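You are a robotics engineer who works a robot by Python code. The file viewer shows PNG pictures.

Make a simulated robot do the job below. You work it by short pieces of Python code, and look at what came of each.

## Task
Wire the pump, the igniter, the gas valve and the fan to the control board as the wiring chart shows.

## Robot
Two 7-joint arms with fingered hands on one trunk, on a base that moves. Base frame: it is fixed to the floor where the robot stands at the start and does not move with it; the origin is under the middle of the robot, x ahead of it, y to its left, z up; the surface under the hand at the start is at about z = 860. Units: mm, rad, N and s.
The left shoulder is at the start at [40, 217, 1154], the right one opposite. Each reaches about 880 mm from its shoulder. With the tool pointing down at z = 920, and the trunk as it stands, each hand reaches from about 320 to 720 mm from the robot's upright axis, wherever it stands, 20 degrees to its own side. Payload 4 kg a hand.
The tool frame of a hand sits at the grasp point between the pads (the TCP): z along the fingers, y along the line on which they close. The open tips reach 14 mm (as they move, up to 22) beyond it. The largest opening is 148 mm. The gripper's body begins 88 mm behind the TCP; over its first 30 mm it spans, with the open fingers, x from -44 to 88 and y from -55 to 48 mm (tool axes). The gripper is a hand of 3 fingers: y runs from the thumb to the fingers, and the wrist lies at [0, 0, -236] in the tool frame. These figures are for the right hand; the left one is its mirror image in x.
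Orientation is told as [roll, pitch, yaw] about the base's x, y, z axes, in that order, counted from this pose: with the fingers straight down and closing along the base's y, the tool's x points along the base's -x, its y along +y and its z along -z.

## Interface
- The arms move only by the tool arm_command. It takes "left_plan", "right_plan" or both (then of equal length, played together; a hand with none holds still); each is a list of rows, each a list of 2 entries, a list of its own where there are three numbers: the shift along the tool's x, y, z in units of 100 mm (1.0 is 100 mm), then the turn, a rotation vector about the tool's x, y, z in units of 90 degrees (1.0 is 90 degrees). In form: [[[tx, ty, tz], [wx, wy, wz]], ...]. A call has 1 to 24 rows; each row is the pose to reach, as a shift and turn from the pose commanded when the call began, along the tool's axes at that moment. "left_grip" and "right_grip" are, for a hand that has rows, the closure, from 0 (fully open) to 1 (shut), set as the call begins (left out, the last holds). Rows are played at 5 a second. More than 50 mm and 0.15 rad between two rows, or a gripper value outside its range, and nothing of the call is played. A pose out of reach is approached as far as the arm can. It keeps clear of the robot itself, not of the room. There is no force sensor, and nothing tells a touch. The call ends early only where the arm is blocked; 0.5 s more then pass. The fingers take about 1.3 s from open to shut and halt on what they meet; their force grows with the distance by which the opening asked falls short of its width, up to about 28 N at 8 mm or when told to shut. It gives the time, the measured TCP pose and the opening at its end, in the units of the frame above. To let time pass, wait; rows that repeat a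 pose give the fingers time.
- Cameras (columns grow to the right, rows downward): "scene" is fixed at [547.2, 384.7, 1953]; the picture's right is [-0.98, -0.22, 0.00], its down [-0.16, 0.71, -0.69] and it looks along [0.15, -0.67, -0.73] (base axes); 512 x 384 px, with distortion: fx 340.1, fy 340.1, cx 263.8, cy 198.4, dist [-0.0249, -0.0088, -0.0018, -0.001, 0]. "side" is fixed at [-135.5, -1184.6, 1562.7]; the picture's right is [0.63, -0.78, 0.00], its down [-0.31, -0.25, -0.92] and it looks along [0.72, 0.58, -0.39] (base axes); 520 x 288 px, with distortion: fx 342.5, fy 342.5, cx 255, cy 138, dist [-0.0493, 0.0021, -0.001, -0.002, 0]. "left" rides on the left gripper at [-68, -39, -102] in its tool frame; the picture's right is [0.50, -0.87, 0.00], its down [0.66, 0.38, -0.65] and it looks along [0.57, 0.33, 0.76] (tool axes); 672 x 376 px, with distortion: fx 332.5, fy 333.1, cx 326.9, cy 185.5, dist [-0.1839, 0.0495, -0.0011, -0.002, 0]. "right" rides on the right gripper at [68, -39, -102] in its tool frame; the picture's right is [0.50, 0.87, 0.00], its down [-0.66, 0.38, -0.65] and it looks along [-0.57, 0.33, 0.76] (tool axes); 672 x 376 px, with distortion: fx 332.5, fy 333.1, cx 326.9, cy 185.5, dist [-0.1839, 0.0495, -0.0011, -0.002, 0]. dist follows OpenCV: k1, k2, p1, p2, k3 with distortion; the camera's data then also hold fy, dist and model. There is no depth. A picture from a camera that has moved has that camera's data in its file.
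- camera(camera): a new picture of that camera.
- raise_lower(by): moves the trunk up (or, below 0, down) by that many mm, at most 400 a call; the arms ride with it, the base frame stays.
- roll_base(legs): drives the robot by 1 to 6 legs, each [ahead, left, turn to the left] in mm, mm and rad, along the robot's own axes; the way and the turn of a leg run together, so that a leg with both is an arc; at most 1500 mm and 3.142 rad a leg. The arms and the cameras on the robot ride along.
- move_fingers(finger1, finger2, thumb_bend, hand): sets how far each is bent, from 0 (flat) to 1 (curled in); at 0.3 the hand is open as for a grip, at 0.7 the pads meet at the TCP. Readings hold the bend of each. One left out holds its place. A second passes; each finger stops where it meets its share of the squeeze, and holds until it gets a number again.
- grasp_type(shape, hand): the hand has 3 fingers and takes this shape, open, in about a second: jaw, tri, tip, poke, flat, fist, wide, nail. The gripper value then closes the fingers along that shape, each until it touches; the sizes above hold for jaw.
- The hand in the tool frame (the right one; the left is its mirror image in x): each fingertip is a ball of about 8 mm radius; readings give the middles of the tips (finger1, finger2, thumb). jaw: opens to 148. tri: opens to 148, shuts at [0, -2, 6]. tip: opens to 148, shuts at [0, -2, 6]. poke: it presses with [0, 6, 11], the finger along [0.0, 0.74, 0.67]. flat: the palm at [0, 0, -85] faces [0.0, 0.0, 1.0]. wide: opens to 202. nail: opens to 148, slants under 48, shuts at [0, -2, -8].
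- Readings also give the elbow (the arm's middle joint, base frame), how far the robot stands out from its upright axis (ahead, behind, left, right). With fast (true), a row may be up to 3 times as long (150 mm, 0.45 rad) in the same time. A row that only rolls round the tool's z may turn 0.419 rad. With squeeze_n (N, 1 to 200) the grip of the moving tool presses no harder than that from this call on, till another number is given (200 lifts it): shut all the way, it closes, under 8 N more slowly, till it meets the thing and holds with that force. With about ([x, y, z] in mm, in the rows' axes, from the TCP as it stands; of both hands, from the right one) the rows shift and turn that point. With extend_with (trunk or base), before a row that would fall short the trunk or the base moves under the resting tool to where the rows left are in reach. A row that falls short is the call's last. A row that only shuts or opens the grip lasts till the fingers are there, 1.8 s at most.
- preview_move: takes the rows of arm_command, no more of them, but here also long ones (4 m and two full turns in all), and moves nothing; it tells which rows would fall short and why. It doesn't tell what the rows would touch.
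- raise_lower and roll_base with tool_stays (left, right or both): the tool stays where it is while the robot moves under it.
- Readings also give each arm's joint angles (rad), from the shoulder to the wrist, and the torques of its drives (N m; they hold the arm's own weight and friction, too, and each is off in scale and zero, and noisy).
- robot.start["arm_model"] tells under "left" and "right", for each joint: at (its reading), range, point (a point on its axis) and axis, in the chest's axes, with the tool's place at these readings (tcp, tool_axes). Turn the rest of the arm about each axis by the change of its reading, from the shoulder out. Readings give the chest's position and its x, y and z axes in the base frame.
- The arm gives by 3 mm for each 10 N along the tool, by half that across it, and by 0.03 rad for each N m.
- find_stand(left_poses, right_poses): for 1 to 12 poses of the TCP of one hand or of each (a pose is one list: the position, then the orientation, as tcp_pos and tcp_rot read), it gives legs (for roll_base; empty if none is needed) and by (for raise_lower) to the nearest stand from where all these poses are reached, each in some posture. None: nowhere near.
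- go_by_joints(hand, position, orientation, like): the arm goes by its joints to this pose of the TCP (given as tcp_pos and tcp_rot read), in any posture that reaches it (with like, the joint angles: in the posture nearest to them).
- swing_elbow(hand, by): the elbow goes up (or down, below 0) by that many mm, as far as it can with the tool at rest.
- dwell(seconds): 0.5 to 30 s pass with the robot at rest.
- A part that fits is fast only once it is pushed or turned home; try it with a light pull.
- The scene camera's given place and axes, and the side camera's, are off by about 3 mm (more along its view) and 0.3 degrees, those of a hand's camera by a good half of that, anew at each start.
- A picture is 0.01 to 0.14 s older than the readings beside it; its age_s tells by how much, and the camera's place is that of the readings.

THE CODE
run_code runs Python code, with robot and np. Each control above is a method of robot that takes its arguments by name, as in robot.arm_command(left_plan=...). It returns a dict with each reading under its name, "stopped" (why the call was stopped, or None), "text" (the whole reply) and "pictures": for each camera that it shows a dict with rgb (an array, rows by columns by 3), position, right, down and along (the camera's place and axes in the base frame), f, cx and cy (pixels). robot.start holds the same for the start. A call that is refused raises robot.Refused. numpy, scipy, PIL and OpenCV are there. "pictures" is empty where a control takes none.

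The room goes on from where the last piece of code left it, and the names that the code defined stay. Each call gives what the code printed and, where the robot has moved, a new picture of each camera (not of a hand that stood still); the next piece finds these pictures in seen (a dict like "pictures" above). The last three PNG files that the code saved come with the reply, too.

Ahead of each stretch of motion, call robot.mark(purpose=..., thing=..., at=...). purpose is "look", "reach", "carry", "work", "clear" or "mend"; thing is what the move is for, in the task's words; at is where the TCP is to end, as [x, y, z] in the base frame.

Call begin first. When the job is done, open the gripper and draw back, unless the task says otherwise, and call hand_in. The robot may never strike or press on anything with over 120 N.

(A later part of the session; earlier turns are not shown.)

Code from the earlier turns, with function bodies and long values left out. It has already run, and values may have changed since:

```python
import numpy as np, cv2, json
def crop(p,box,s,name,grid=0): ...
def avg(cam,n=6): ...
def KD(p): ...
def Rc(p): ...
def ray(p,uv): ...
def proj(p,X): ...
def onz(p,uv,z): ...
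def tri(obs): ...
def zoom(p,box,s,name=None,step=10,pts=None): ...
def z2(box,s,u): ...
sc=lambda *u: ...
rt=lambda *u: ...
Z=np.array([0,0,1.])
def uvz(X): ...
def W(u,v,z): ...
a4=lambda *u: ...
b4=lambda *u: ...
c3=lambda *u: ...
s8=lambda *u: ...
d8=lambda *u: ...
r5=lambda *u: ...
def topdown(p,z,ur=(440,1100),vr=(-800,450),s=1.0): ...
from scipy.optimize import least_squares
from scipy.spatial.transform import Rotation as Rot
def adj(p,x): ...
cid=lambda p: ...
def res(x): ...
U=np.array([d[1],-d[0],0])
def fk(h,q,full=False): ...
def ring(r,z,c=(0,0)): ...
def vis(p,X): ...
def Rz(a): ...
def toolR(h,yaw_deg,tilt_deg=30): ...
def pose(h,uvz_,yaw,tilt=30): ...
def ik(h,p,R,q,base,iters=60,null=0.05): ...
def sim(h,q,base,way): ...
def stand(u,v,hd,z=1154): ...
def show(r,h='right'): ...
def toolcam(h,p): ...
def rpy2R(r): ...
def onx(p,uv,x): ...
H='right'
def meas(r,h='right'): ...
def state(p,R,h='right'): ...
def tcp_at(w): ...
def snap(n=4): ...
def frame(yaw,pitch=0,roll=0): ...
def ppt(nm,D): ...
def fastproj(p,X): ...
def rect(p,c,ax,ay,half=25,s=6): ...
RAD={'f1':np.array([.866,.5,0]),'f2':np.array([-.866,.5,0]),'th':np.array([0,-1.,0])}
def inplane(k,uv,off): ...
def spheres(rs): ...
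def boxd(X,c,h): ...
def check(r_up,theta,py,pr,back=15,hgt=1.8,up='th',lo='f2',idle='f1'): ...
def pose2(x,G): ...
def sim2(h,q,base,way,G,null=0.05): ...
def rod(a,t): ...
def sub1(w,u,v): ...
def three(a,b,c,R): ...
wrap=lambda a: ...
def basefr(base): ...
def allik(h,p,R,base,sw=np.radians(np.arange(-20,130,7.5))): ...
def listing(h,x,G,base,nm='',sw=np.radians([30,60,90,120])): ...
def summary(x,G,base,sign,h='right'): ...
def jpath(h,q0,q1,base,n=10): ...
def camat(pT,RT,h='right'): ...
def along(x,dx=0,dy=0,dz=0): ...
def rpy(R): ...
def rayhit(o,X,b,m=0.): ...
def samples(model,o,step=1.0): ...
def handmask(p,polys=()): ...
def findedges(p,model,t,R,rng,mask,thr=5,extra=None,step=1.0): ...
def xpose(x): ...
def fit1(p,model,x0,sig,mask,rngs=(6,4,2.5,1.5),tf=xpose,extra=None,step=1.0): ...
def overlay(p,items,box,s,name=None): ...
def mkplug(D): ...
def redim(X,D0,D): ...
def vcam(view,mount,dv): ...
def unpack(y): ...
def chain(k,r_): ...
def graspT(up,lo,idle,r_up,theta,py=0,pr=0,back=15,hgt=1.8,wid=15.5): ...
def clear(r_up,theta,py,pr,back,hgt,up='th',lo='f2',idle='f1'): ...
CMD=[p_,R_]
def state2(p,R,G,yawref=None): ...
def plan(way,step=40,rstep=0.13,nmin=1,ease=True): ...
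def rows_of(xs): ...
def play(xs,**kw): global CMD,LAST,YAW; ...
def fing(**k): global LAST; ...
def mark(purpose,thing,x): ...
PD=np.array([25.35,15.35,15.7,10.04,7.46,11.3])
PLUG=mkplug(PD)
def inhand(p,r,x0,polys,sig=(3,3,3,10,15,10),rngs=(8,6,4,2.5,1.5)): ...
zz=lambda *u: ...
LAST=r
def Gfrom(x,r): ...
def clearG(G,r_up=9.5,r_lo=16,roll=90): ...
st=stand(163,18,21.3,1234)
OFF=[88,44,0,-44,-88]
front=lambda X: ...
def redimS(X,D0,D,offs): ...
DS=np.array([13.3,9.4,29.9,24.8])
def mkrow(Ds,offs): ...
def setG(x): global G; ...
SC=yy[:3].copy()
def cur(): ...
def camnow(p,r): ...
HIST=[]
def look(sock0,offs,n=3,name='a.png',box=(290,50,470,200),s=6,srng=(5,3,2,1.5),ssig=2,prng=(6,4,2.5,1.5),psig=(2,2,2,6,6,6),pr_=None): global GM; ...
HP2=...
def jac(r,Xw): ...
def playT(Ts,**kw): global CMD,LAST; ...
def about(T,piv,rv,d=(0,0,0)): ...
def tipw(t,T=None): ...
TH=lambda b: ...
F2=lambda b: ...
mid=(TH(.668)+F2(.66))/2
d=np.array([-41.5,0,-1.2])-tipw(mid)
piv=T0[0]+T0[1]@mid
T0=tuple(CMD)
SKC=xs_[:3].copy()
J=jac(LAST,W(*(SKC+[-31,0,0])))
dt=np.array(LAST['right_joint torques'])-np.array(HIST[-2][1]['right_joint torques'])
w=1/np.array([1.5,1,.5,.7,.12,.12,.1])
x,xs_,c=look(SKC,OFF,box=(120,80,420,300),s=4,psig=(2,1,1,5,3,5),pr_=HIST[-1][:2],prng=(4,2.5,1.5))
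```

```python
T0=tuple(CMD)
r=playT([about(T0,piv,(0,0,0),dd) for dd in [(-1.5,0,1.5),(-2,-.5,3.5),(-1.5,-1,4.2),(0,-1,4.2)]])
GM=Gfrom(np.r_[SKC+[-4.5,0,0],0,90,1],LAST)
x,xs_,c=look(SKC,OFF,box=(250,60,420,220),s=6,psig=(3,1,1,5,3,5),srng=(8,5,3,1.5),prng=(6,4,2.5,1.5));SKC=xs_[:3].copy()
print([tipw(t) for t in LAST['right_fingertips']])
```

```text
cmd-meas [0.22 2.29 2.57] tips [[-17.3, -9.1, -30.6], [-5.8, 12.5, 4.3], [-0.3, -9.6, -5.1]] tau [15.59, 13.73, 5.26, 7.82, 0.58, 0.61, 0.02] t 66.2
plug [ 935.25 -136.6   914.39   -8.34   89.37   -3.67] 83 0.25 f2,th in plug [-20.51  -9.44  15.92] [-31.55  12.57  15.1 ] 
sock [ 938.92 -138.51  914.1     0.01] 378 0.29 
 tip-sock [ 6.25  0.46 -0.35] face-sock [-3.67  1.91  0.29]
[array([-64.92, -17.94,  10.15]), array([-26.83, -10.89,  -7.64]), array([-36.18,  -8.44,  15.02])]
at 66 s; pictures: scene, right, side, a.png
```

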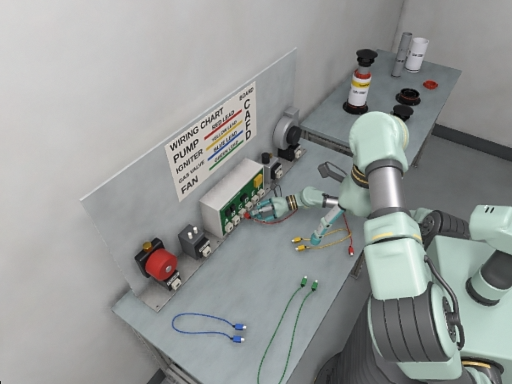

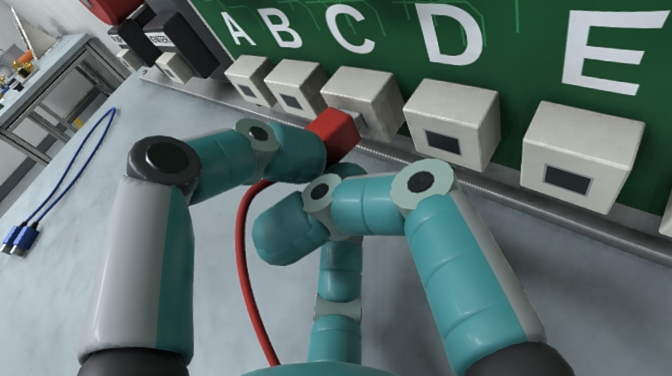

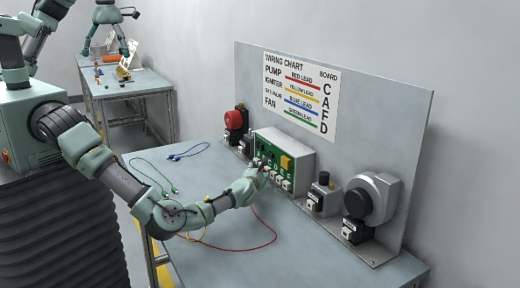

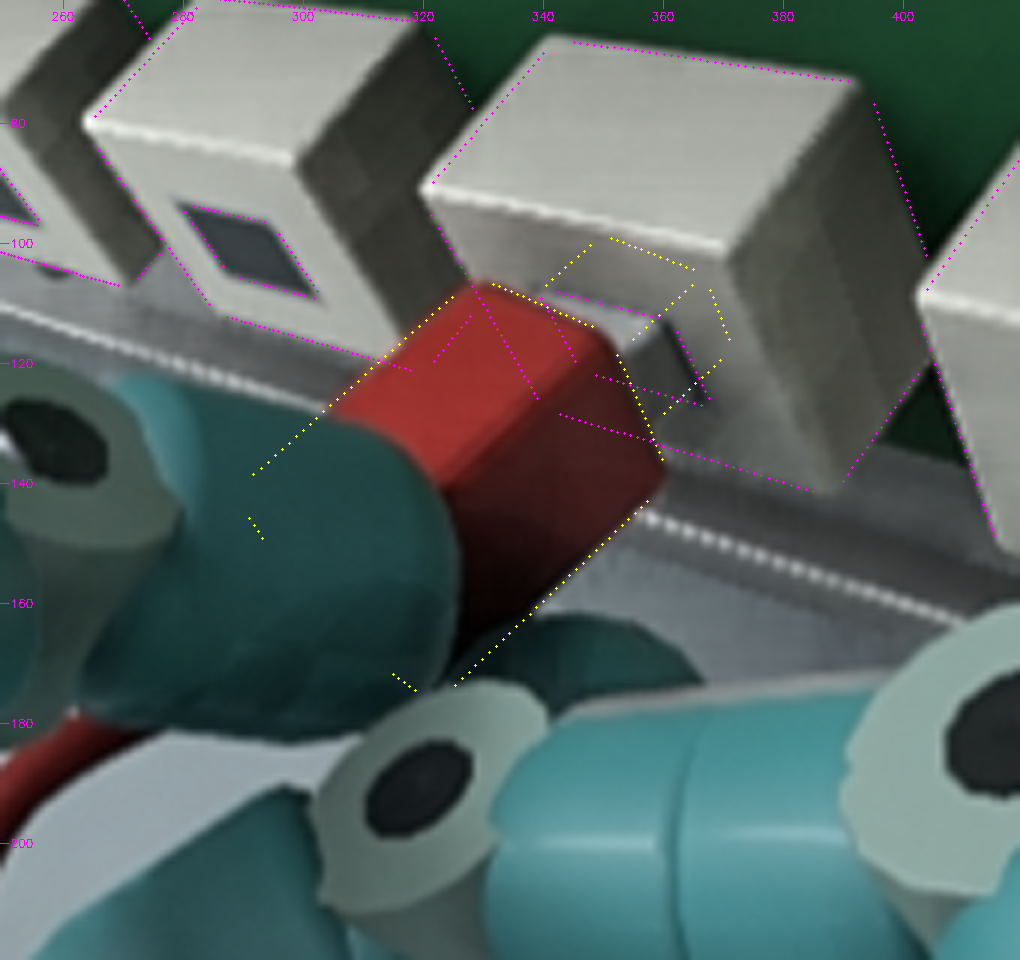

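```python
mark('mend','red lead, free fingertips at socket C',(*SC,0,90))
fing(finger2=0.575,thumb_bend=0.62)
T0=tuple(CMD)
r=playT([about(T0,piv,(0,0,0),dd) for dd in [(-3,0,-1),(-7,0,-2)]])
GM=Gfrom(np.r_[SKC+[-4,0,0],0,90,2],LAST)
x,xs_,c=look(SKC,OFF,box=(250,50,420,220),s=6,psig=(3,1,1,5,3,5),srng=(8,5,3,1.5),prng=(6,4,2.5,1.5));SKC=xs_[:3].copy()
print([tipw(t) for t in LAST['right_fingertips']])
```

```text
bend [0.92, 0.57, 0.63] tips [[-17.3, -9.1, -30.6], [-28.1, 17.0, 5.2], [-0.3, -15.4, -1.1]] None
cmd-meas [ 0.69  0.49 -0.73] tips [[-17.3, -9.1, -30.6], [-27.4, 16.0, 6.1], [-0.3, -15.4, -1.1]] tau [11.38, 15.04, 4.61, 6.11, 0.22, 0.25, 0.09] t 68.6
plug [ 934.38 -140.84  913.33    0.01   90.9    -3.31] 41 0.5 f2,th in plug [-40.21 -23.41  -3.14] [-39.25  18.66  -1.76] 
sock [ 936.79 -138.68  915.34   -0.02] 385 0.26 
 tip-sock [ 7.62 -2.16 -2.6 ] face-sock [-2.41 -2.16 -2.02]
[array([-70.3 , -15.9 ,   9.92]), array([-43.89,   1.34, -23.01]), array([-40.51,  -0.7 ,  18.9 ])]
at 69 s; pictures: scene, right, side, a.png
```

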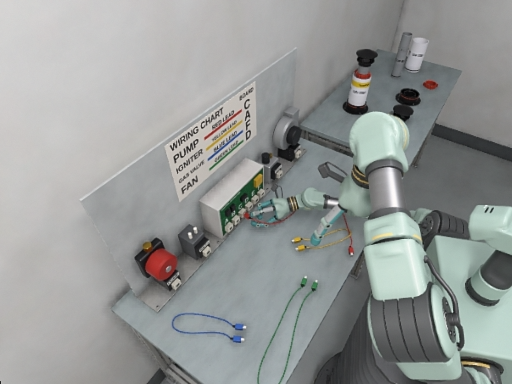

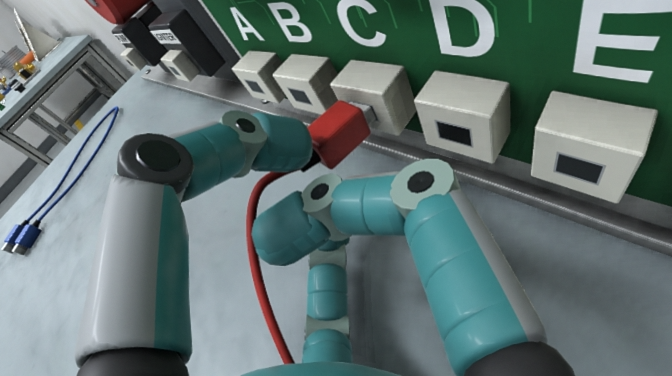

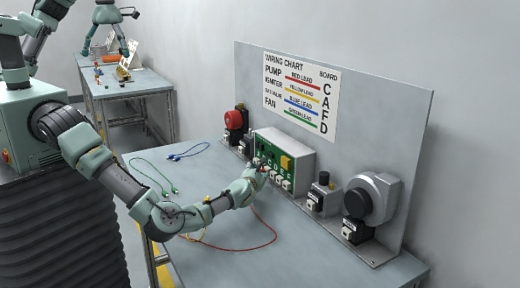

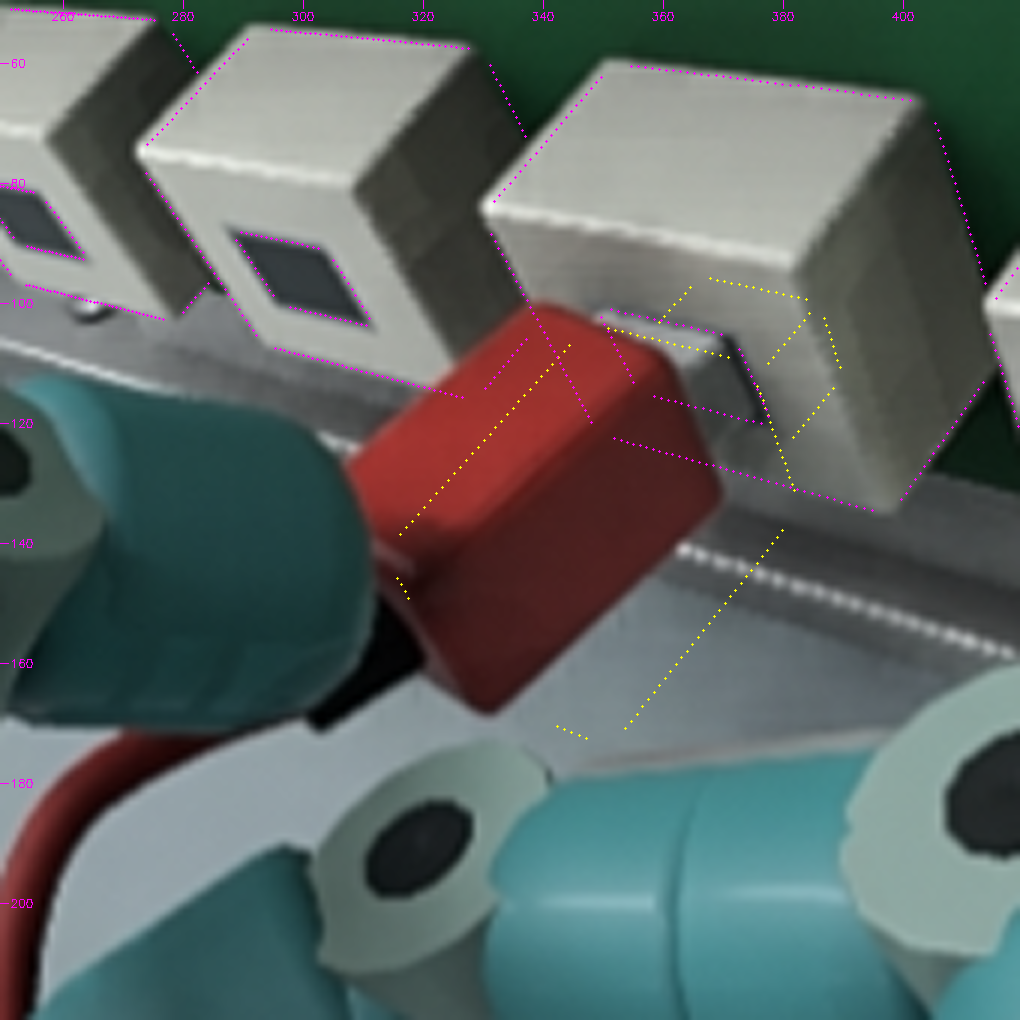

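```python
GM=Gfrom(np.r_[SKC+[-4,1.8,0],-10,90,-2],LAST)
HP=[[(225,110),(255,108),(270,132),(268,146),(250,180),(225,180)]]+HP2[1:]
x,xs_,c=look(SKC,OFF,box=(280,70,400,190),s=8,psig=(2,1,1,5,3,5),pr_=HIST[-1][:2],prng=(6,4,2.5,1.5))
```

```text
plug [ 932.79 -136.89  915.74   -9.88   90.01   -3.15] 113 0.24 f2,th in plug [-37.88 -25.53   7.29] [-36.51  16.52   8.71] 
sock [ 936.8  -138.67  915.31   -0.01] 391 0.26 
 tip-sock [ 5.86  0.06 -0.12] face-sock [-4.02  1.78  0.43]
at 69 s; pictures: a.png
```

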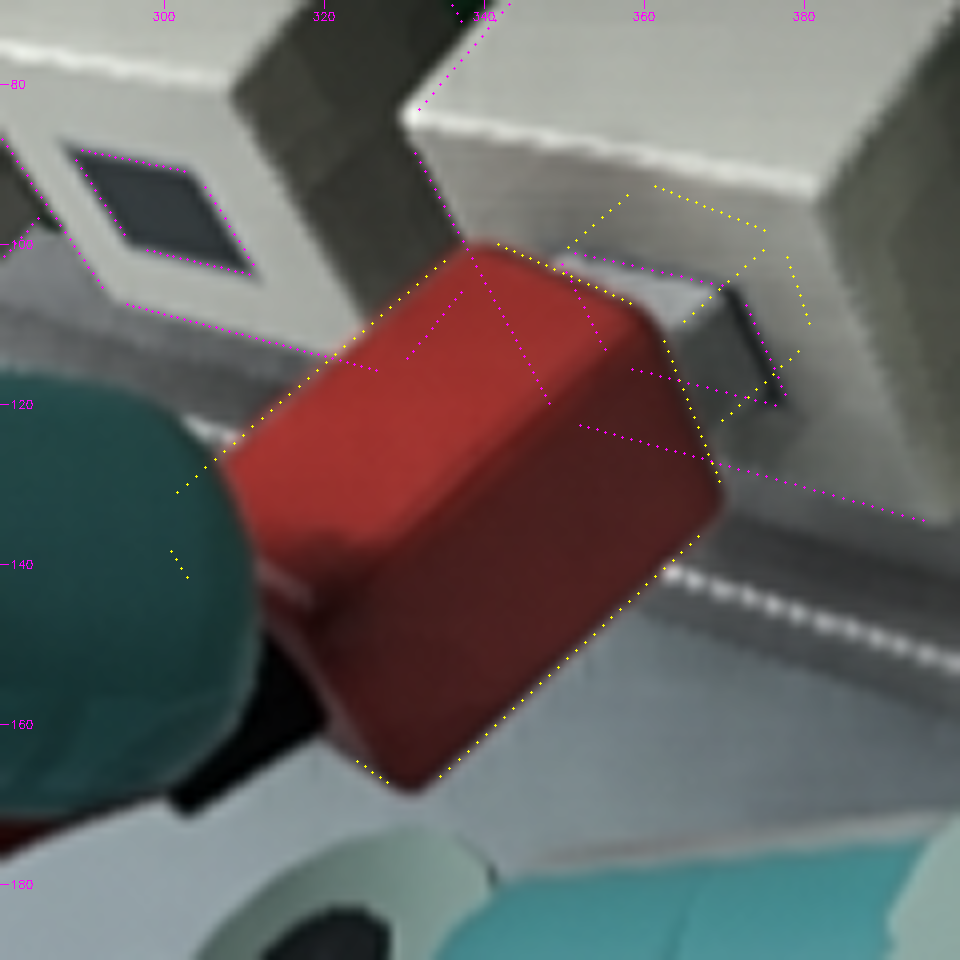

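```python
def penT(c,yaw=8,tilt=10,roll=0):
    # c: point (uvz) on the plug's axis where the middle of the three tips is to lie
    R=frame(yaw,-tilt,roll)@np.array([[0,0,1],[-1,0,0],[0,-1,0.]]);return (W(*c)-R@(6*Z),R)
def iks(T,base,sign=-1):
    sol=[s for s in allik('right',T[0],T[1],base,np.radians(np.arange(15,125,15))) if abs(s[1][2])<2.2 and np.sign(s[1][5])==sign]
    return ' | '.join('%d:%.1f,%.1f,%.1f z%d'%(a+.1,q[4],q[5],q[6],el[2]) for a,q,mg,el in sol)
print(LAST['right_joint angles'],uvz(np.array(LAST['right_elbow'])))
pm,Rm=meas(LAST);print('tool axes',[uvz(Rm[:,k]) for k in range(3)])
for nm,v in(('C',-138),('pump',244),('ign',85),('A',-50)):
  for yaw in (0,12):
    T=penT((917,v,915),yaw);print(nm,yaw,iks(T,st),'\n     +',iks(T,st,1))
T=penT((917,-138,915),8);print(np.degrees(Rot.from_matrix(Rm.T@T[1]).as_rotvec()))
```

```text
[0.278, 0.817, -0.187, 1.323, 2.176, -0.562, 1.408] [ 467.32 -374.92  997.7 ]
tool axes [array([ 0.65, -0.5 ,  0.57]), array([ 0.3 , -0.52, -0.8 ]), array([ 0.7 ,  0.69, -0.19])]
C 0 15:-0.2,-0.7,-2.4 z898 | 30:-0.3,-0.8,-2.1 z915 | 45:-0.3,-0.9,-1.7 z942 | 60:-0.3,-1.0,-1.4 z977 | 75:-0.2,-1.2,-1.2 z1019 | 90:-0.1,-1.3,-0.9 z1063 | 105:-0.0,-1.4,-0.7 z1107 | 120:0.1,-1.5,-0.4 z1148 
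     + 15:2.6,0.7,0.4 z898 | 30:2.5,0.8,0.7 z915 | 45:2.4,0.9,0.9 z942 | 60:2.3,1.0,1.1 z977 | 75:2.3,1.2,1.3 z1019 | 90:2.3,1.3,1.5 z1063 | 105:2.3,1.4,1.7 z1107 | 120:2.4,1.5,1.8 z1148
C 12 30:0.2,-0.5,-2.6 z916 | 45:-0.1,-0.5,-2.1 z943 | 60:-0.3,-0.6,-1.7 z978 | 75:-0.4,-0.8,-1.3 z1019 | 90:-0.4,-0.9,-1.0 z1063 | 105:-0.3,-1.0,-0.7 z1107 | 120:-0.3,-1.2,-0.5 z1148 
     + 45:2.8,0.5,0.7 z943 | 60:2.5,0.6,1.1 z978 | 75:2.4,0.8,1.4 z1019 | 90:2.3,0.9,1.6 z1063 | 105:2.2,1.0,1.8 z1107 | 120:2.2,1.2,2.0 z1148
pump 0 15:-1.0,-1.0,-1.2 z1038 | 30:-0.7,-1.1,-1.1 z1042 | 45:-0.5,-1.1,-1.1 z1049 | 60:-0.3,-1.2,-1.0 z1057 | 75:-0.0,-1.2,-0.9 z1066 | 90:0.2,-1.3,-0.8 z1077 | 105:0.4,-1.3,-0.7 z1087 
     + 15:1.6,1.0,1.4 z1038 | 30:1.8,1.1,1.4 z1042 | 45:2.0,1.1,1.5 z1049 | 60:2.2,1.2,1.5 z1057 | 75:2.4,1.2,1.6 z1066 | 90:2.6,1.3,1.6 z1077 | 105:2.8,1.3,1.7 z1087
pump 12 15:-0.9,-0.8,-1.6 z987 | 30:-0.7,-0.9,-1.5 z996 | 45:-0.5,-1.0,-1.3 z1011 | 60:-0.3,-1.1,-1.2 z1030 | 75:-0.1,-1.2,-1.0 z1051 | 90:0.1,-1.2,-0.9 z1075 | 105:0.2,-1.2,-0.7 z1098 
     + 15:1.9,0.8,1.2 z987 | 30:2.0,0.9,1.2 z996 | 45:2.1,1.0,1.3 z1011 | 60:2.3,1.1,1.4 z1030 | 75:2.4,1.2,1.5 z1051 | 90:2.5,1.2,1.6 z1075 | 105:2.7,1.2,1.7 z1098
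ign 0 15:-0.6,-1.0,-1.8 z931 | 30:-0.5,-1.1,-1.6 z945 | 45:-0.3,-1.3,-1.4 z968 | 60:-0.2,-1.4,-1.2 z998 | 75:0.0,-1.5,-0.9 z1033 | 90:0.2,-1.6,-0.7 z1070 | 105:0.4,-1.6,-0.5 z1107 
     + 15:2.0,1.0,0.9 z931 | 30:2.0,1.1,1.0 z945 | 45:2.1,1.3,1.1 z968 | 60:2.2,1.4,1.2 z998 | 75:2.3,1.5,1.3 z1033 | 90:2.4,1.6,1.4 z1070 | 105:2.5,1.6,1.6 z1107
ign 12 15:-0.4,-0.7,-2.1 z920 | 30:-0.4,-0.8,-1.8 z935 | 45:-0.4,-1.0,-1.6 z960 | 60:-0.3,-1.1,-1.3 z991 | 75:-0.2,-1.2,-1.1 z1028 | 90:-0.0,-1.3,-0.9 z1068 | 105:0.1,-1.4,-0.7 z1108 
     + 15:2.3,0.7,0.7 z920 | 30:2.3,0.8,0.9 z935 | 45:2.3,1.0,1.0 z960 | 60:2.3,1.1,1.2 z991 | 75:2.3,1.2,1.4 z1028 | 90:2.4,1.3,1.5 z1068 | 105:2.4,1.4,1.7 z1108
A 0 15:-0.4,-0.8,-2.1 z904 | 30:-0.4,-0.9,-1.8 z920 | 45:-0.3,-1.1,-1.6 z947 | 60:-0.2,-1.2,-1.3 z981 | 75:-0.1,-1.4,-1.1 z1021 | 90:0.0,-1.5,-0.8 z1065 | 105:0.2,-1.6,-0.6 z1108 | 120:0.3,-1.6,-0.4 z1148 
     + 15:2.3,0.8,0.6 z904 | 30:2.2,0.9,0.8 z920 | 45:2.2,1.1,1.0 z947 | 60:2.2,1.2,1.1 z981 | 75:2.3,1.4,1.3 z1021 | 90:2.3,1.5,1.5 z1065 | 105:2.4,1.6,1.6 z1108 | 120:2.5,1.6,1.8 z1148
A 12 15:0.0,-0.6,-2.6 z901 | 30:-0.2,-0.7,-2.2 z918 | 45:-0.3,-0.7,-1.8 z945 | 60:-0.3,-0.9,-1.5 z980 | 75:-0.3,-1.0,-1.2 z1020 | 90:-0.2,-1.1,-1.0 z1064 | 105:-0.1,-1.2,-0.7 z1107 | 120:-0.0,-1.4,-0.5 z1148 
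     + 15:2.8,0.6,0.2 z901 | 30:2.6,0.7,0.6 z918 | 45:2.5,0.7,0.9 z945 | 60:2.4,0.9,1.2 z980 | 75:2.3,1.0,1.4 z1020 | 90:2.3,1.1,1.6 z1064 | 105:2.3,1.2,1.7 z1107 | 120:2.3,1.4,1.9 z1148
[-10.12  35.52  41.05]
at 69 s; pictures: none, as the robot has not moved
```

```python
def base_of(r):
    c_=np.array(r['chest position']);ax=np.array(r['chest axes']);hd=np.arctan2(ax[0][1],ax[0][0]);o=c_-Rz(hd)@[3,-3,0];return (o[0],o[1],hd,c_[2])
def pick_q(T,sign,sw=60,qnear=None):
    b=base_of(LAST);q0=np.array(LAST['right_joint angles']) if qnear is None else qnear
    sol=[s for s in allik('right',T[0],T[1],b) if np.sign(s[1][5])==sign]
    return min(sol,key=lambda s:abs(s[0]-sw)/15+np.abs(s[1][:3]-q0[:3]).sum()*.5+3*max(0,.25-s[2]))
def goj(T,q):
    global CMD,LAST
    r=robot.go_by_joints(hand=H,position=T[0].tolist(),orientation=rpy(T[1]).tolist(),like=list(map(float,q)));LAST=r;CMD=[T[0].copy(),T[1].copy()]
    print('goj',r['stopped'],'cmd-meas',uvz(CMD[0]-meas(r)[0]),'q',r['right_joint angles'],'elbow',uvz(np.array(r['right_elbow'])).round(),'tips',r['right_fingertips'],'t',r['time_s']);return r
SKC=np.array([938.0,-138.3,914.9])
Tp=penT(SKC+[-24,1,0],5,10);Th=penT(SKC+[-38,1,34],5,10)
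robot.mark(purpose='reach',thing='red lead, plug in socket C, to press it home',at=Tp[0].tolist())
T0=tuple(CMD)
r=playT([about(T0,piv,(0,0,0),dd) for dd in [(-6,-10,1),(-12,-24,8),(-15,-30,22),(-15,-30,34)]],right_grip=0.72)
s=pick_q(Th,1,60);print(s);jpath('right',np.array(LAST['right_joint angles']),s[1],base_of(LAST),6)
```

```text
cmd-meas [ 1.42 -1.35  0.37] tips [[24.9, 13.5, 6.2], [-24.6, 13.1, 5.8], [0.2, -38.4, 6.1]] tau [10.01, 16.11, 5.19, 5.2, 0.39, 0.15, -0.02] t 70.0
(np.float64(62.50000000000001), array([ 0.32,  0.8 , -0.53,  1.78,  2.45,  0.99,  1.06]), np.float64(0.4089105413420806), array([ 308.04, -509.3 ,  992.2 ]))
  tcp [ 885. -176.  962.] wrist [ 721. -338. 1007.] elbow [ 452. -412. 1024.]
  tcp [ 899. -159.  984.] wrist [ 716. -307. 1001.] elbow [ 455. -405. 1018.]
  tcp [ 909. -150.  998.] wrist [ 710. -275.  997.] elbow [ 459. -397. 1012.]
  tcp [ 915. -146. 1002.] wrist [ 701. -244.  994.] elbow [ 462. -388. 1007.]
  tcp [ 915. -144.  995.] wrist [ 690. -214.  992.] elbow [ 465. -380. 1002.]
  tcp [ 909. -142.  977.] wrist [ 678. -185.  991.] elbow [ 469. -371.  997.]
  tcp [ 894. -138.  950.] wrist [ 663. -158.  991.] elbow [ 472. -362.  992.]
at 70 s; pictures: scene, right, side
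```

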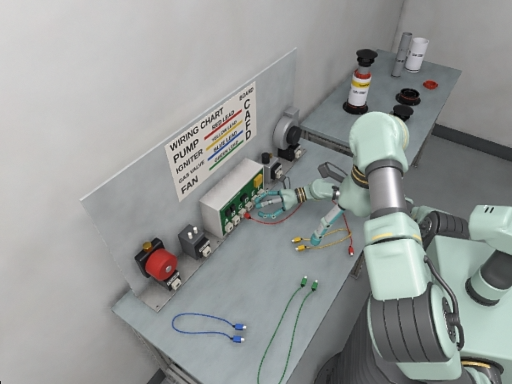

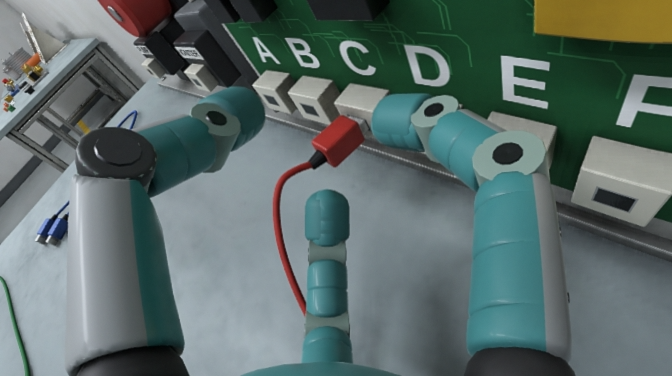

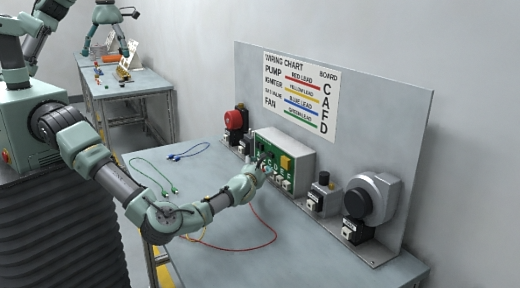

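```python
Th=penT(SKC+[-56,1,32],5,10);s=pick_q(Th,1,60)
r=goj(Th,s[1])
HP=[]
GM=Gfrom(np.r_[SKC+[-4,1.8,0.4],-10,90,-3],LAST)
x,xs_,c=look(SKC,OFF,box=(200,20,480,240),s=4,psig=(2,1,1,5,3,5),srng=(8,5,3,1.5),prng=(6,4,2.5,1.5))
```

```text
goj None cmd-meas [ 0.38 -0.55 -0.26] q [0.283, 0.829, -0.545, 1.864, 2.412, 1.054, 1.066] elbow [ 463. -372.  994.] tips [[23.8, 14.4, 6.5], [-24.1, 14.1, 6.2], [-0.5, -28.6, 5.5]] t 73.0
plug [ 935.02 -136.7   915.24   -9.3    89.43   -3.65] 72 0.25 f2,th in plug [-61.85  14.28 -14.01] [-52.19  56.89   7.72] 
sock [ 937.82 -138.8   915.31   -0.18] 255 0.22 
 tip-sock [ 7.09  0.48 -0.71] face-sock [-2.8   2.1  -0.07]
at 73 s; pictures: scene, right, side, a.png
```

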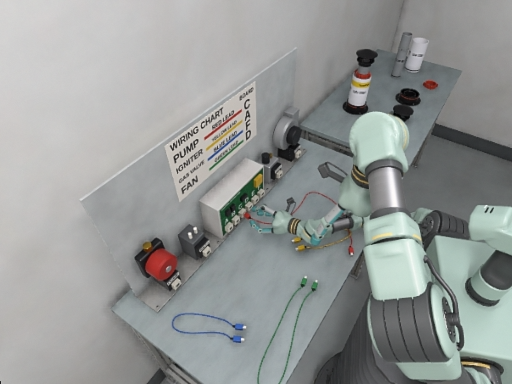

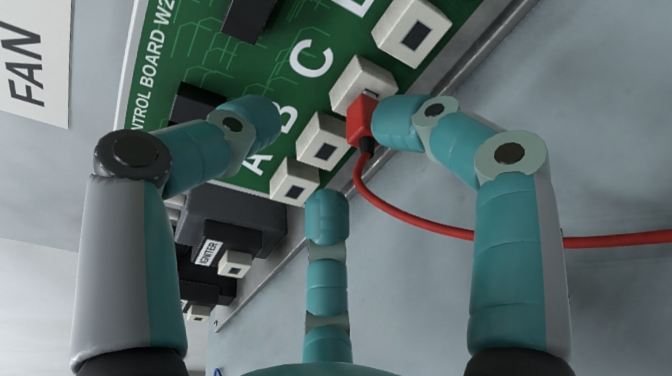

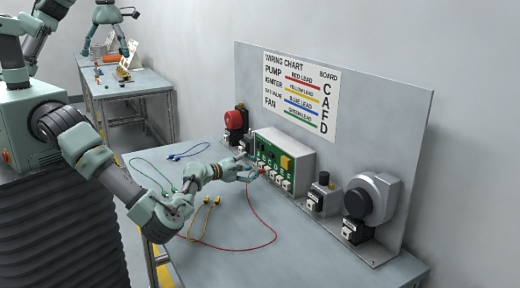

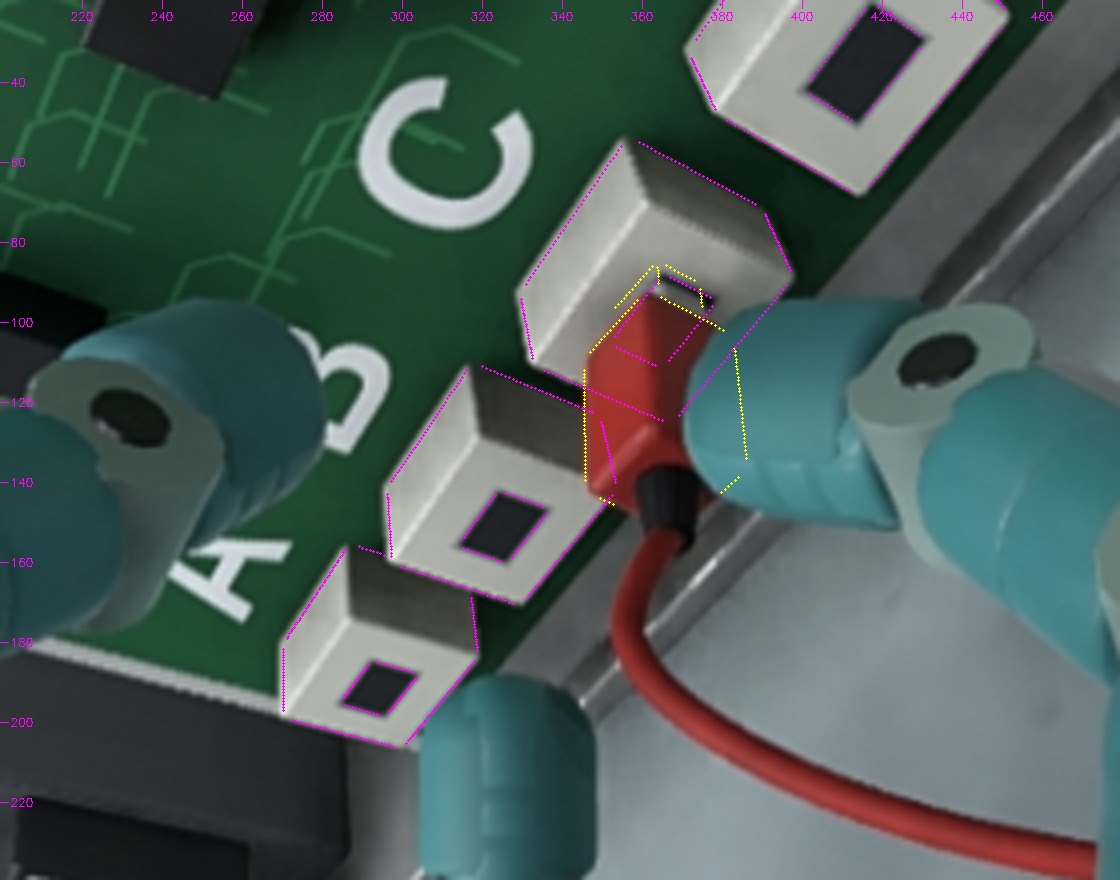

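```python
def lin(T1,n,T0=None):
    T0=CMD if T0 is None else T0;rv=Rot.from_matrix(T0[1].T@T1[1]).as_rotvec()
    return [(T0[0]+(T1[0]-T0[0])*k,T0[1]@Rot.from_rotvec(rv*k).as_matrix()) for k in np.linspace(0,1,n+1)[1:]]
b=np.array([.3,-.2,0])
r=playT([penT(SKC+b+d,5,10) for d in([-47,1.5,27],[-36,2,16],[-27,2,6],[-22.5,1.5,1])])
pa,_=snap(2)
robot.mark(purpose='work',thing='red lead, press plug home in socket C',at=penT(SKC+[-18,0,0],5,10)[0].tolist())
r=playT([penT(SKC+b+[-22.5,.5,0],5,10)],right_grip=1.0)
GM=Gfrom(np.r_[SKC+[-3.5,0.5,0],-2,90,0],LAST)
x,xs_,c=look(SKC,OFF,box=(240,60,440,240),s=5,psig=(2,1,1,5,3,5),srng=(6,4,3,1.5),prng=(6,4,2.5,1.5))
print([tipw(t) for t in LAST['right_fingertips']],LAST['right_opening'])
zoom(pa,(240,60,440,240),4,'b.png')
```

```text
cmd-meas [ 0.06 -1.13 -0.66] tips [[23.8, 14.4, 6.5], [-24.1, 14.1, 6.2], [-0.5, -28.6, 5.5]] tau [13.14, 9.86, 4.72, 5.55, -0.86, -0.34, 0.06] t 74.4
cmd-meas [0.62 0.56 0.64] tips [[11.1, 5.9, 5.7], [-19.4, 10.7, 6.2], [-0.3, -15.8, 6.1]] tau [12.35, 11.01, 4.8, 6.2, -0.76, -0.29, 0.02] t 76.1
plug [ 932.85 -141.97  913.79  -18.08   92.75   -2.12] 48 0.43 f2,th in plug [-26.63 -11.8  -14.4 ] [-15.89  15.43   0.11] 
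sock [ 937.14 -138.24  914.1    -0.17] 256 0.21 
 tip-sock [ 5.25 -6.84 -0.68] face-sock [-4.29 -3.73 -0.31]
[array([-23.2 , -11.43,  -6.43]), array([-26.2 ,  18.93, -11.21]), array([-19.97,   0.27,  14.87])] 16.8
at 76 s; pictures: scene, right, side, a.png, b.png
```

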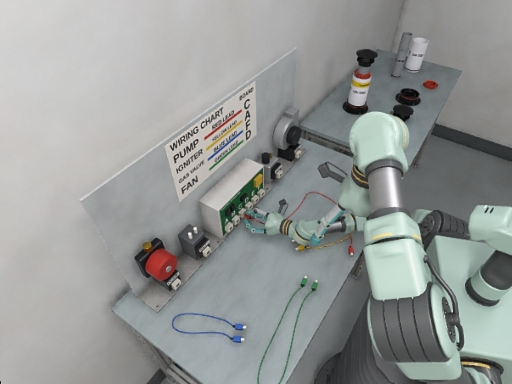

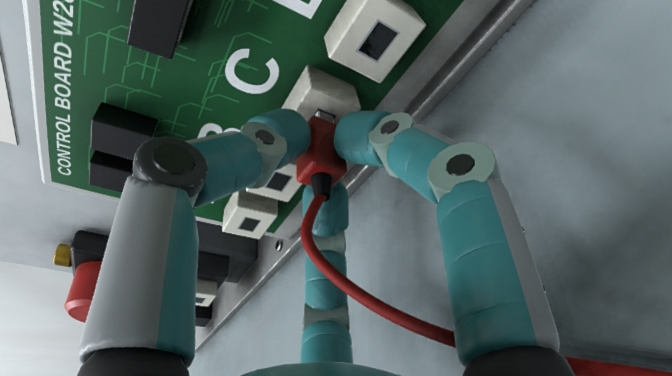

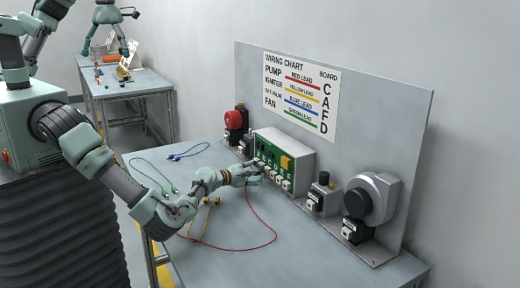

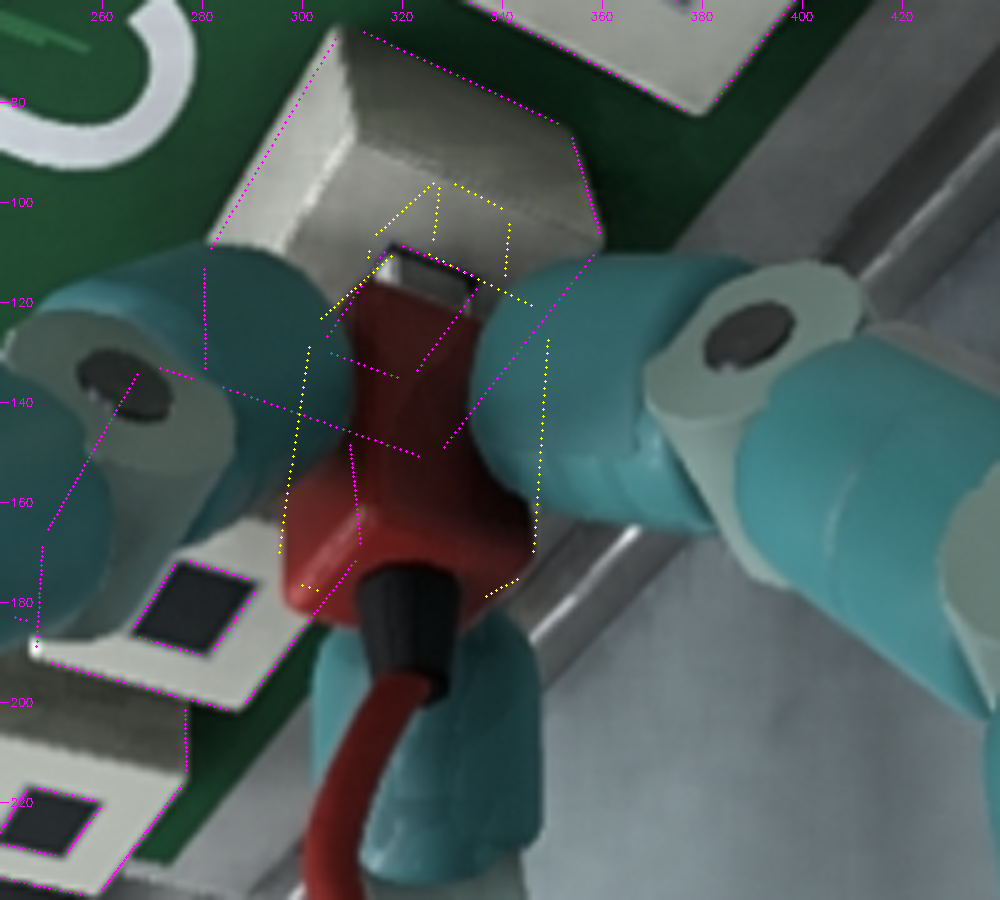

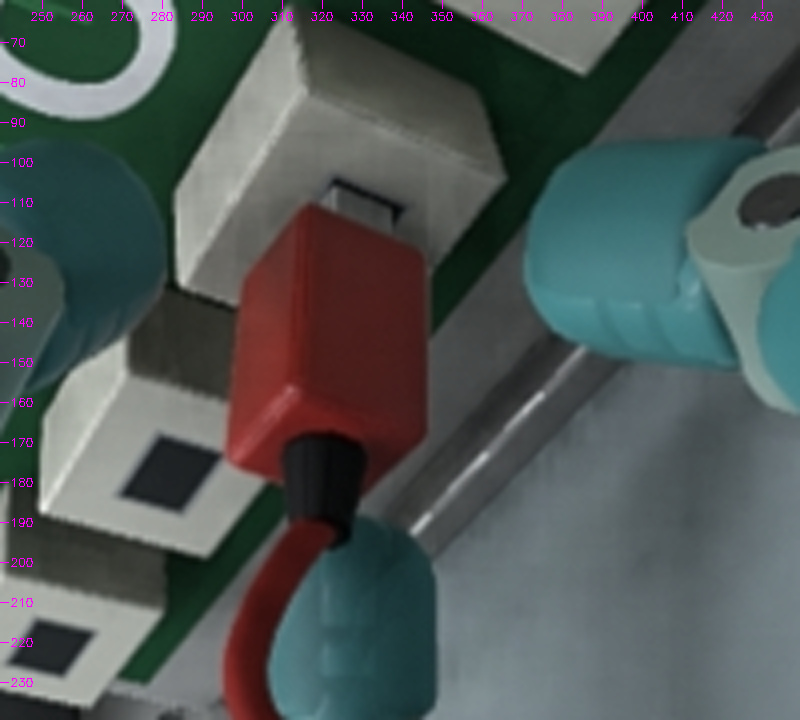

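```python
T0=tuple(CMD);piv=W(*(SKC+[6,0,0]))
r=playT([about(T0,piv,(0,-3*k,9*k),(d,0,0)) for k,d in [(.35,0.5),(.7,1.5),(1,3),(1,5.5),(1,8)]])
GM=Gfrom(np.r_[SKC+[-1,0,0],0,90,0],LAST)
x,xs_,c=look(SKC,OFF,box=(240,60,440,240),s=5,psig=(2,.5,.5,4,2,4),srng=(6,4,3,1.5),prng=(6,4,2.5,1.5))
print([tipw(t) for t in LAST['right_fingertips']],LAST['right_opening'],jac(LAST,W(*SKC))[:,0])
```

```text
cmd-meas [ 7.09  1.65 -0.14] tips [[8.2, 4.9, 4.5], [-17.0, 8.2, 5.2], [0.3, -10.7, 4.2]] tau [14.8, 10.37, 4.5, 3.13, -0.16, -0.19, 0.01] t 77.7
plug [ 936.72 -138.34  914.81    0.3    90.09    1.89] 4 0.72 f2,th in plug [-25.8   -8.63 -10.37] [-19.78  10.25   5.9 ] 
sock [ 936.63 -138.96  914.21   -0.05] 194 0.19 
 tip-sock [10.13  0.68  0.93] face-sock [0.09 0.62 0.6 ]
[array([-20.99, -14.27,  -5.94]), array([-26.83,  10.21,  -9.55]), array([-21.35,  -6.06,   9.5 ])] 17.4 [ 0.3   0.12  0.21 -0.13 -0.02  0.05  0.  ]
at 78 s; pictures: scene, right, side, a.png
```

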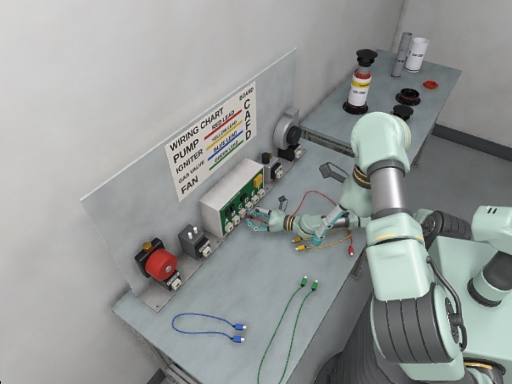

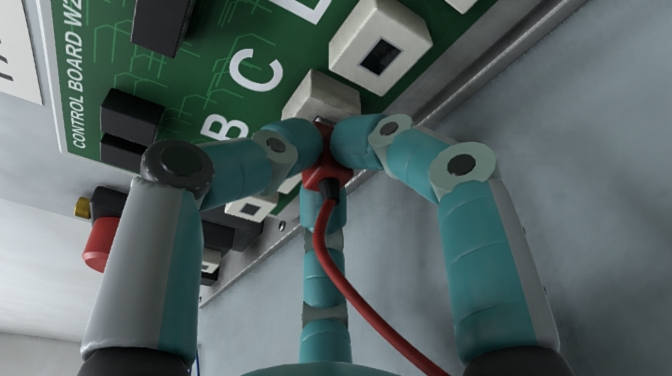

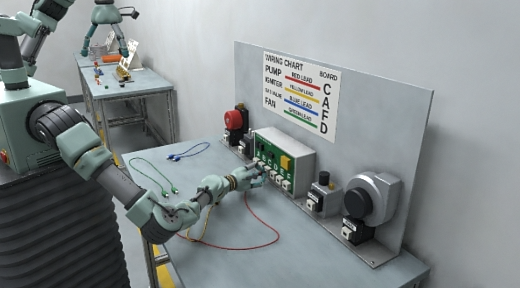

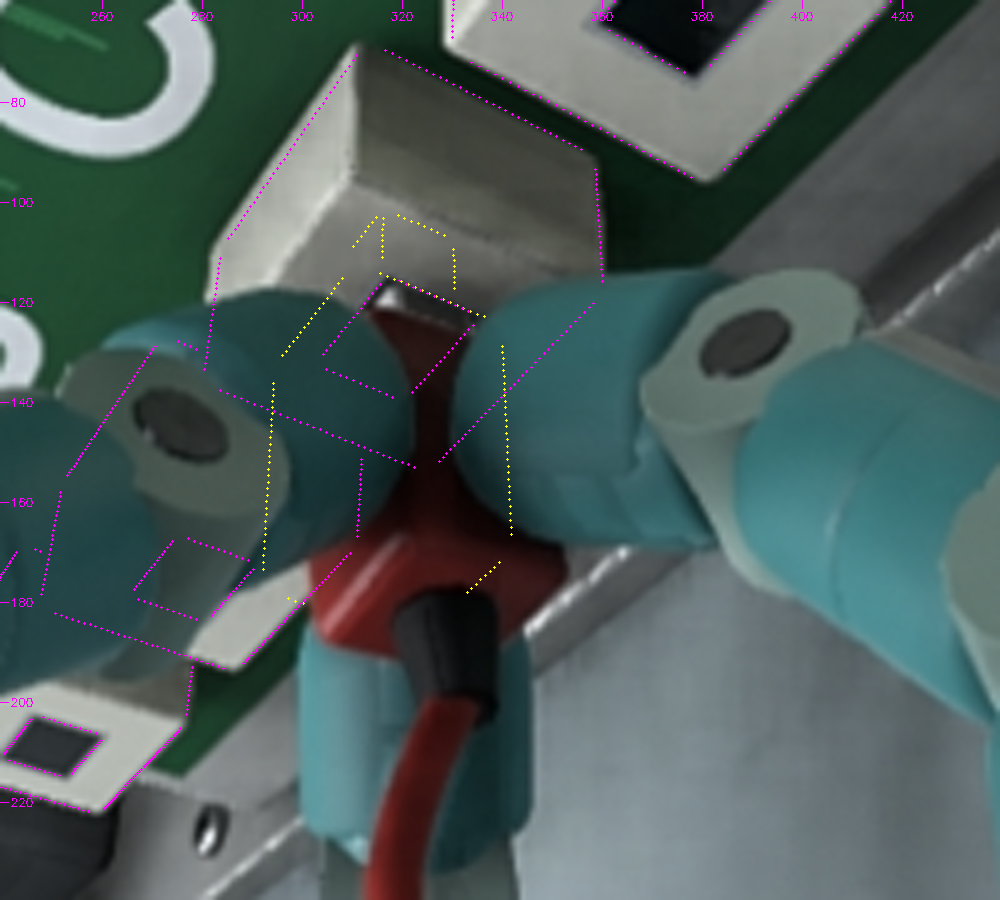

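```python
def cornerfit(c,o,box,s,sock,x0=None,tipw_=2.):
    uv={k:z2(box,s,v) for k,v in o.items()}
    Dc=PD-[.5,.8,.8,0,0,0]
    def f(x):
        t,R=xpose(x);tip=uvz(t+R@[PD[3],0,0])
        return np.r_[np.concatenate([proj(c,t+R@(ppt(k,Dc)-[.25*(k[0]=='b'),0,0]))[0]-u for k,u in uv.items()]),(tip[1:]-sock[1:3])*tipw_,(x[4]-90)/3]
    s_=least_squares(f,np.r_[sock[:3]+[-3,0,0],0,90,0]);x=s_.x;print('corner fit',x[:3]-sock[:3],x[3:],s_.fun.round(1));return x
# rolled +90: plug 'l' face is up, 't' face is to the right
x=cornerfit(c,{'brtl':(408,535),'brtr':(569,571),'brbl':(318,641),'bftl':(370,308)},(240,60),5,xs_)
overlay(c,[(PLUG,xpose(x),(255,255,0))],(280,90,380,220),9,'a.png')
print([R_ for R_ in [xpose(x)[1].T@(meas(LAST)[0]+meas(LAST)[1]@np.array(f)-xpose(x)[0]) for f in LAST['right_fingertips']]])
```

```text
corner fit [-4.85 -0.69 -0.87] [ 5.96 87.44  5.94] [-0.3 -0.4  0.3  0.8  0.1  0.8  0.5 -1.4  0.7  0.3 -0.9]
[array([-16.4 ,  -3.21,  11.18]), array([-20.03,  -5.34, -13.89]), array([-14.31,  12.45,   3.66])]
at 78 s; pictures: a.png
```

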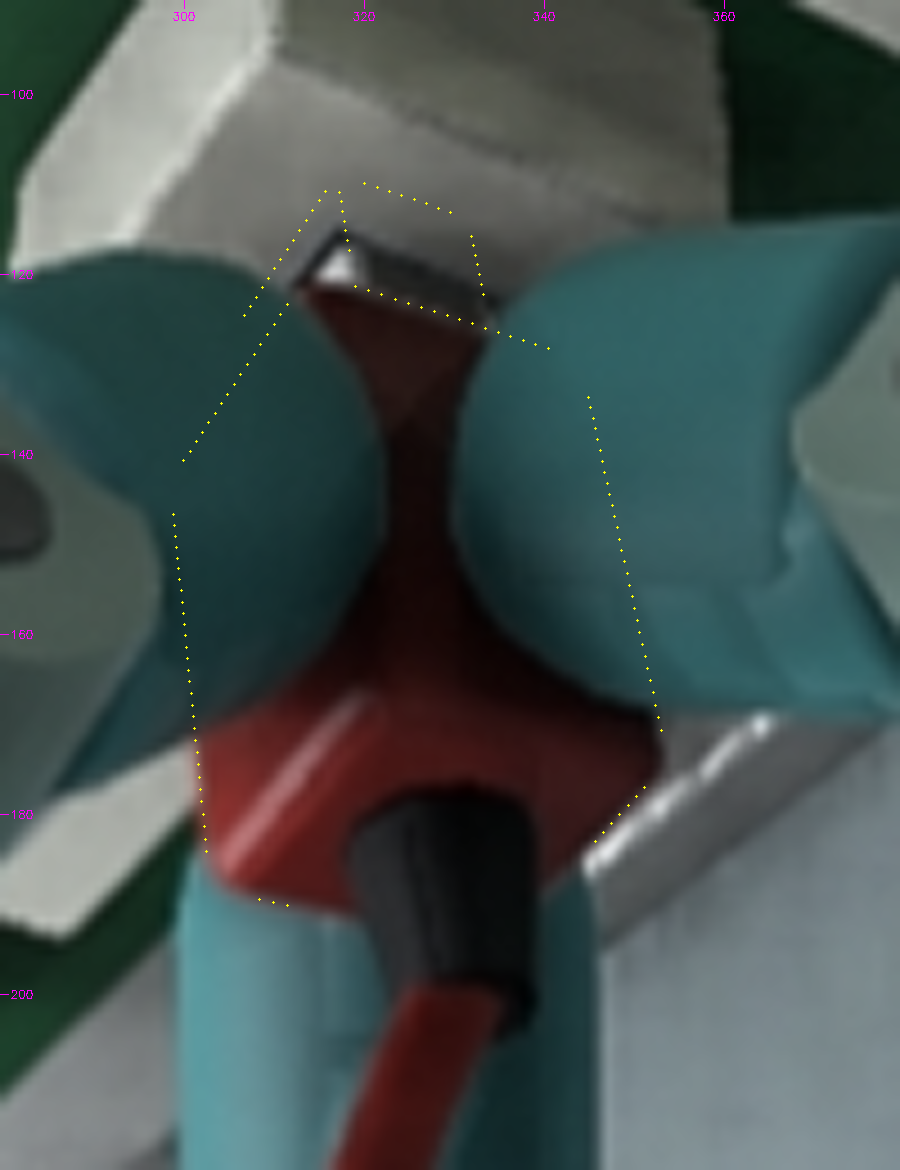

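```python
T0=tuple(CMD)
r=playT([about(T0,piv,(0,4*k,-4*k),(d,k*.5,k*1.2)) for k,d in [(.3,-2),(.65,-3),(1,-3)]])
def pic(name='a.png',box=(270,80,390,220),s=8,offs=None):
    p,_=snap(3);c=camnow(p,LAST);offs=OFF if offs is None else offs
    tt,RR=xpose(np.r_[SKC+[-3,0,0],0,90,0]);o=RR.T@(c['position']-tt)
    xs,j=fit1(c,mkrow(DS,offs),list(SKC)+[0,0,0],[2]*3+[.2,.2,.2],handmask(p,HP),(6,4,3,1.5),extra=lambda X:(X@U<SKC[0]+3)&~rayhit(o,(X-tt)@RR,dict(c=np.array([-10.,0,0]),h=np.array([22,9.,9])),1.))
    print('sock',xs[:3],j['n'],j['rms']);HIST.append((p,LAST,None,xs))
    overlay(c,[(PLUG[:1],xpose(np.r_[xs[:3]+[-4.5,0,0],0,90,0]),(255,255,0)),(PLUG[:1],xpose(np.r_[xs[:3],0,90,0]),(0,255,0))],box,s,name);return c,xs
c,xs_=pic()
```

```text
cmd-meas [ 2.69  1.81 -0.03] tips [[9.9, 6.0, 4.2], [-16.0, 9.1, 4.1], [-0.7, -10.5, 3.2]] tau [14.94, 10.1, 4.51, 7.05, -0.65, -0.82, -0.05] t 79.0
sock [ 937.72 -138.74  915.07] 189 0.2
at 79 s; pictures: scene, right, side, a.png
```

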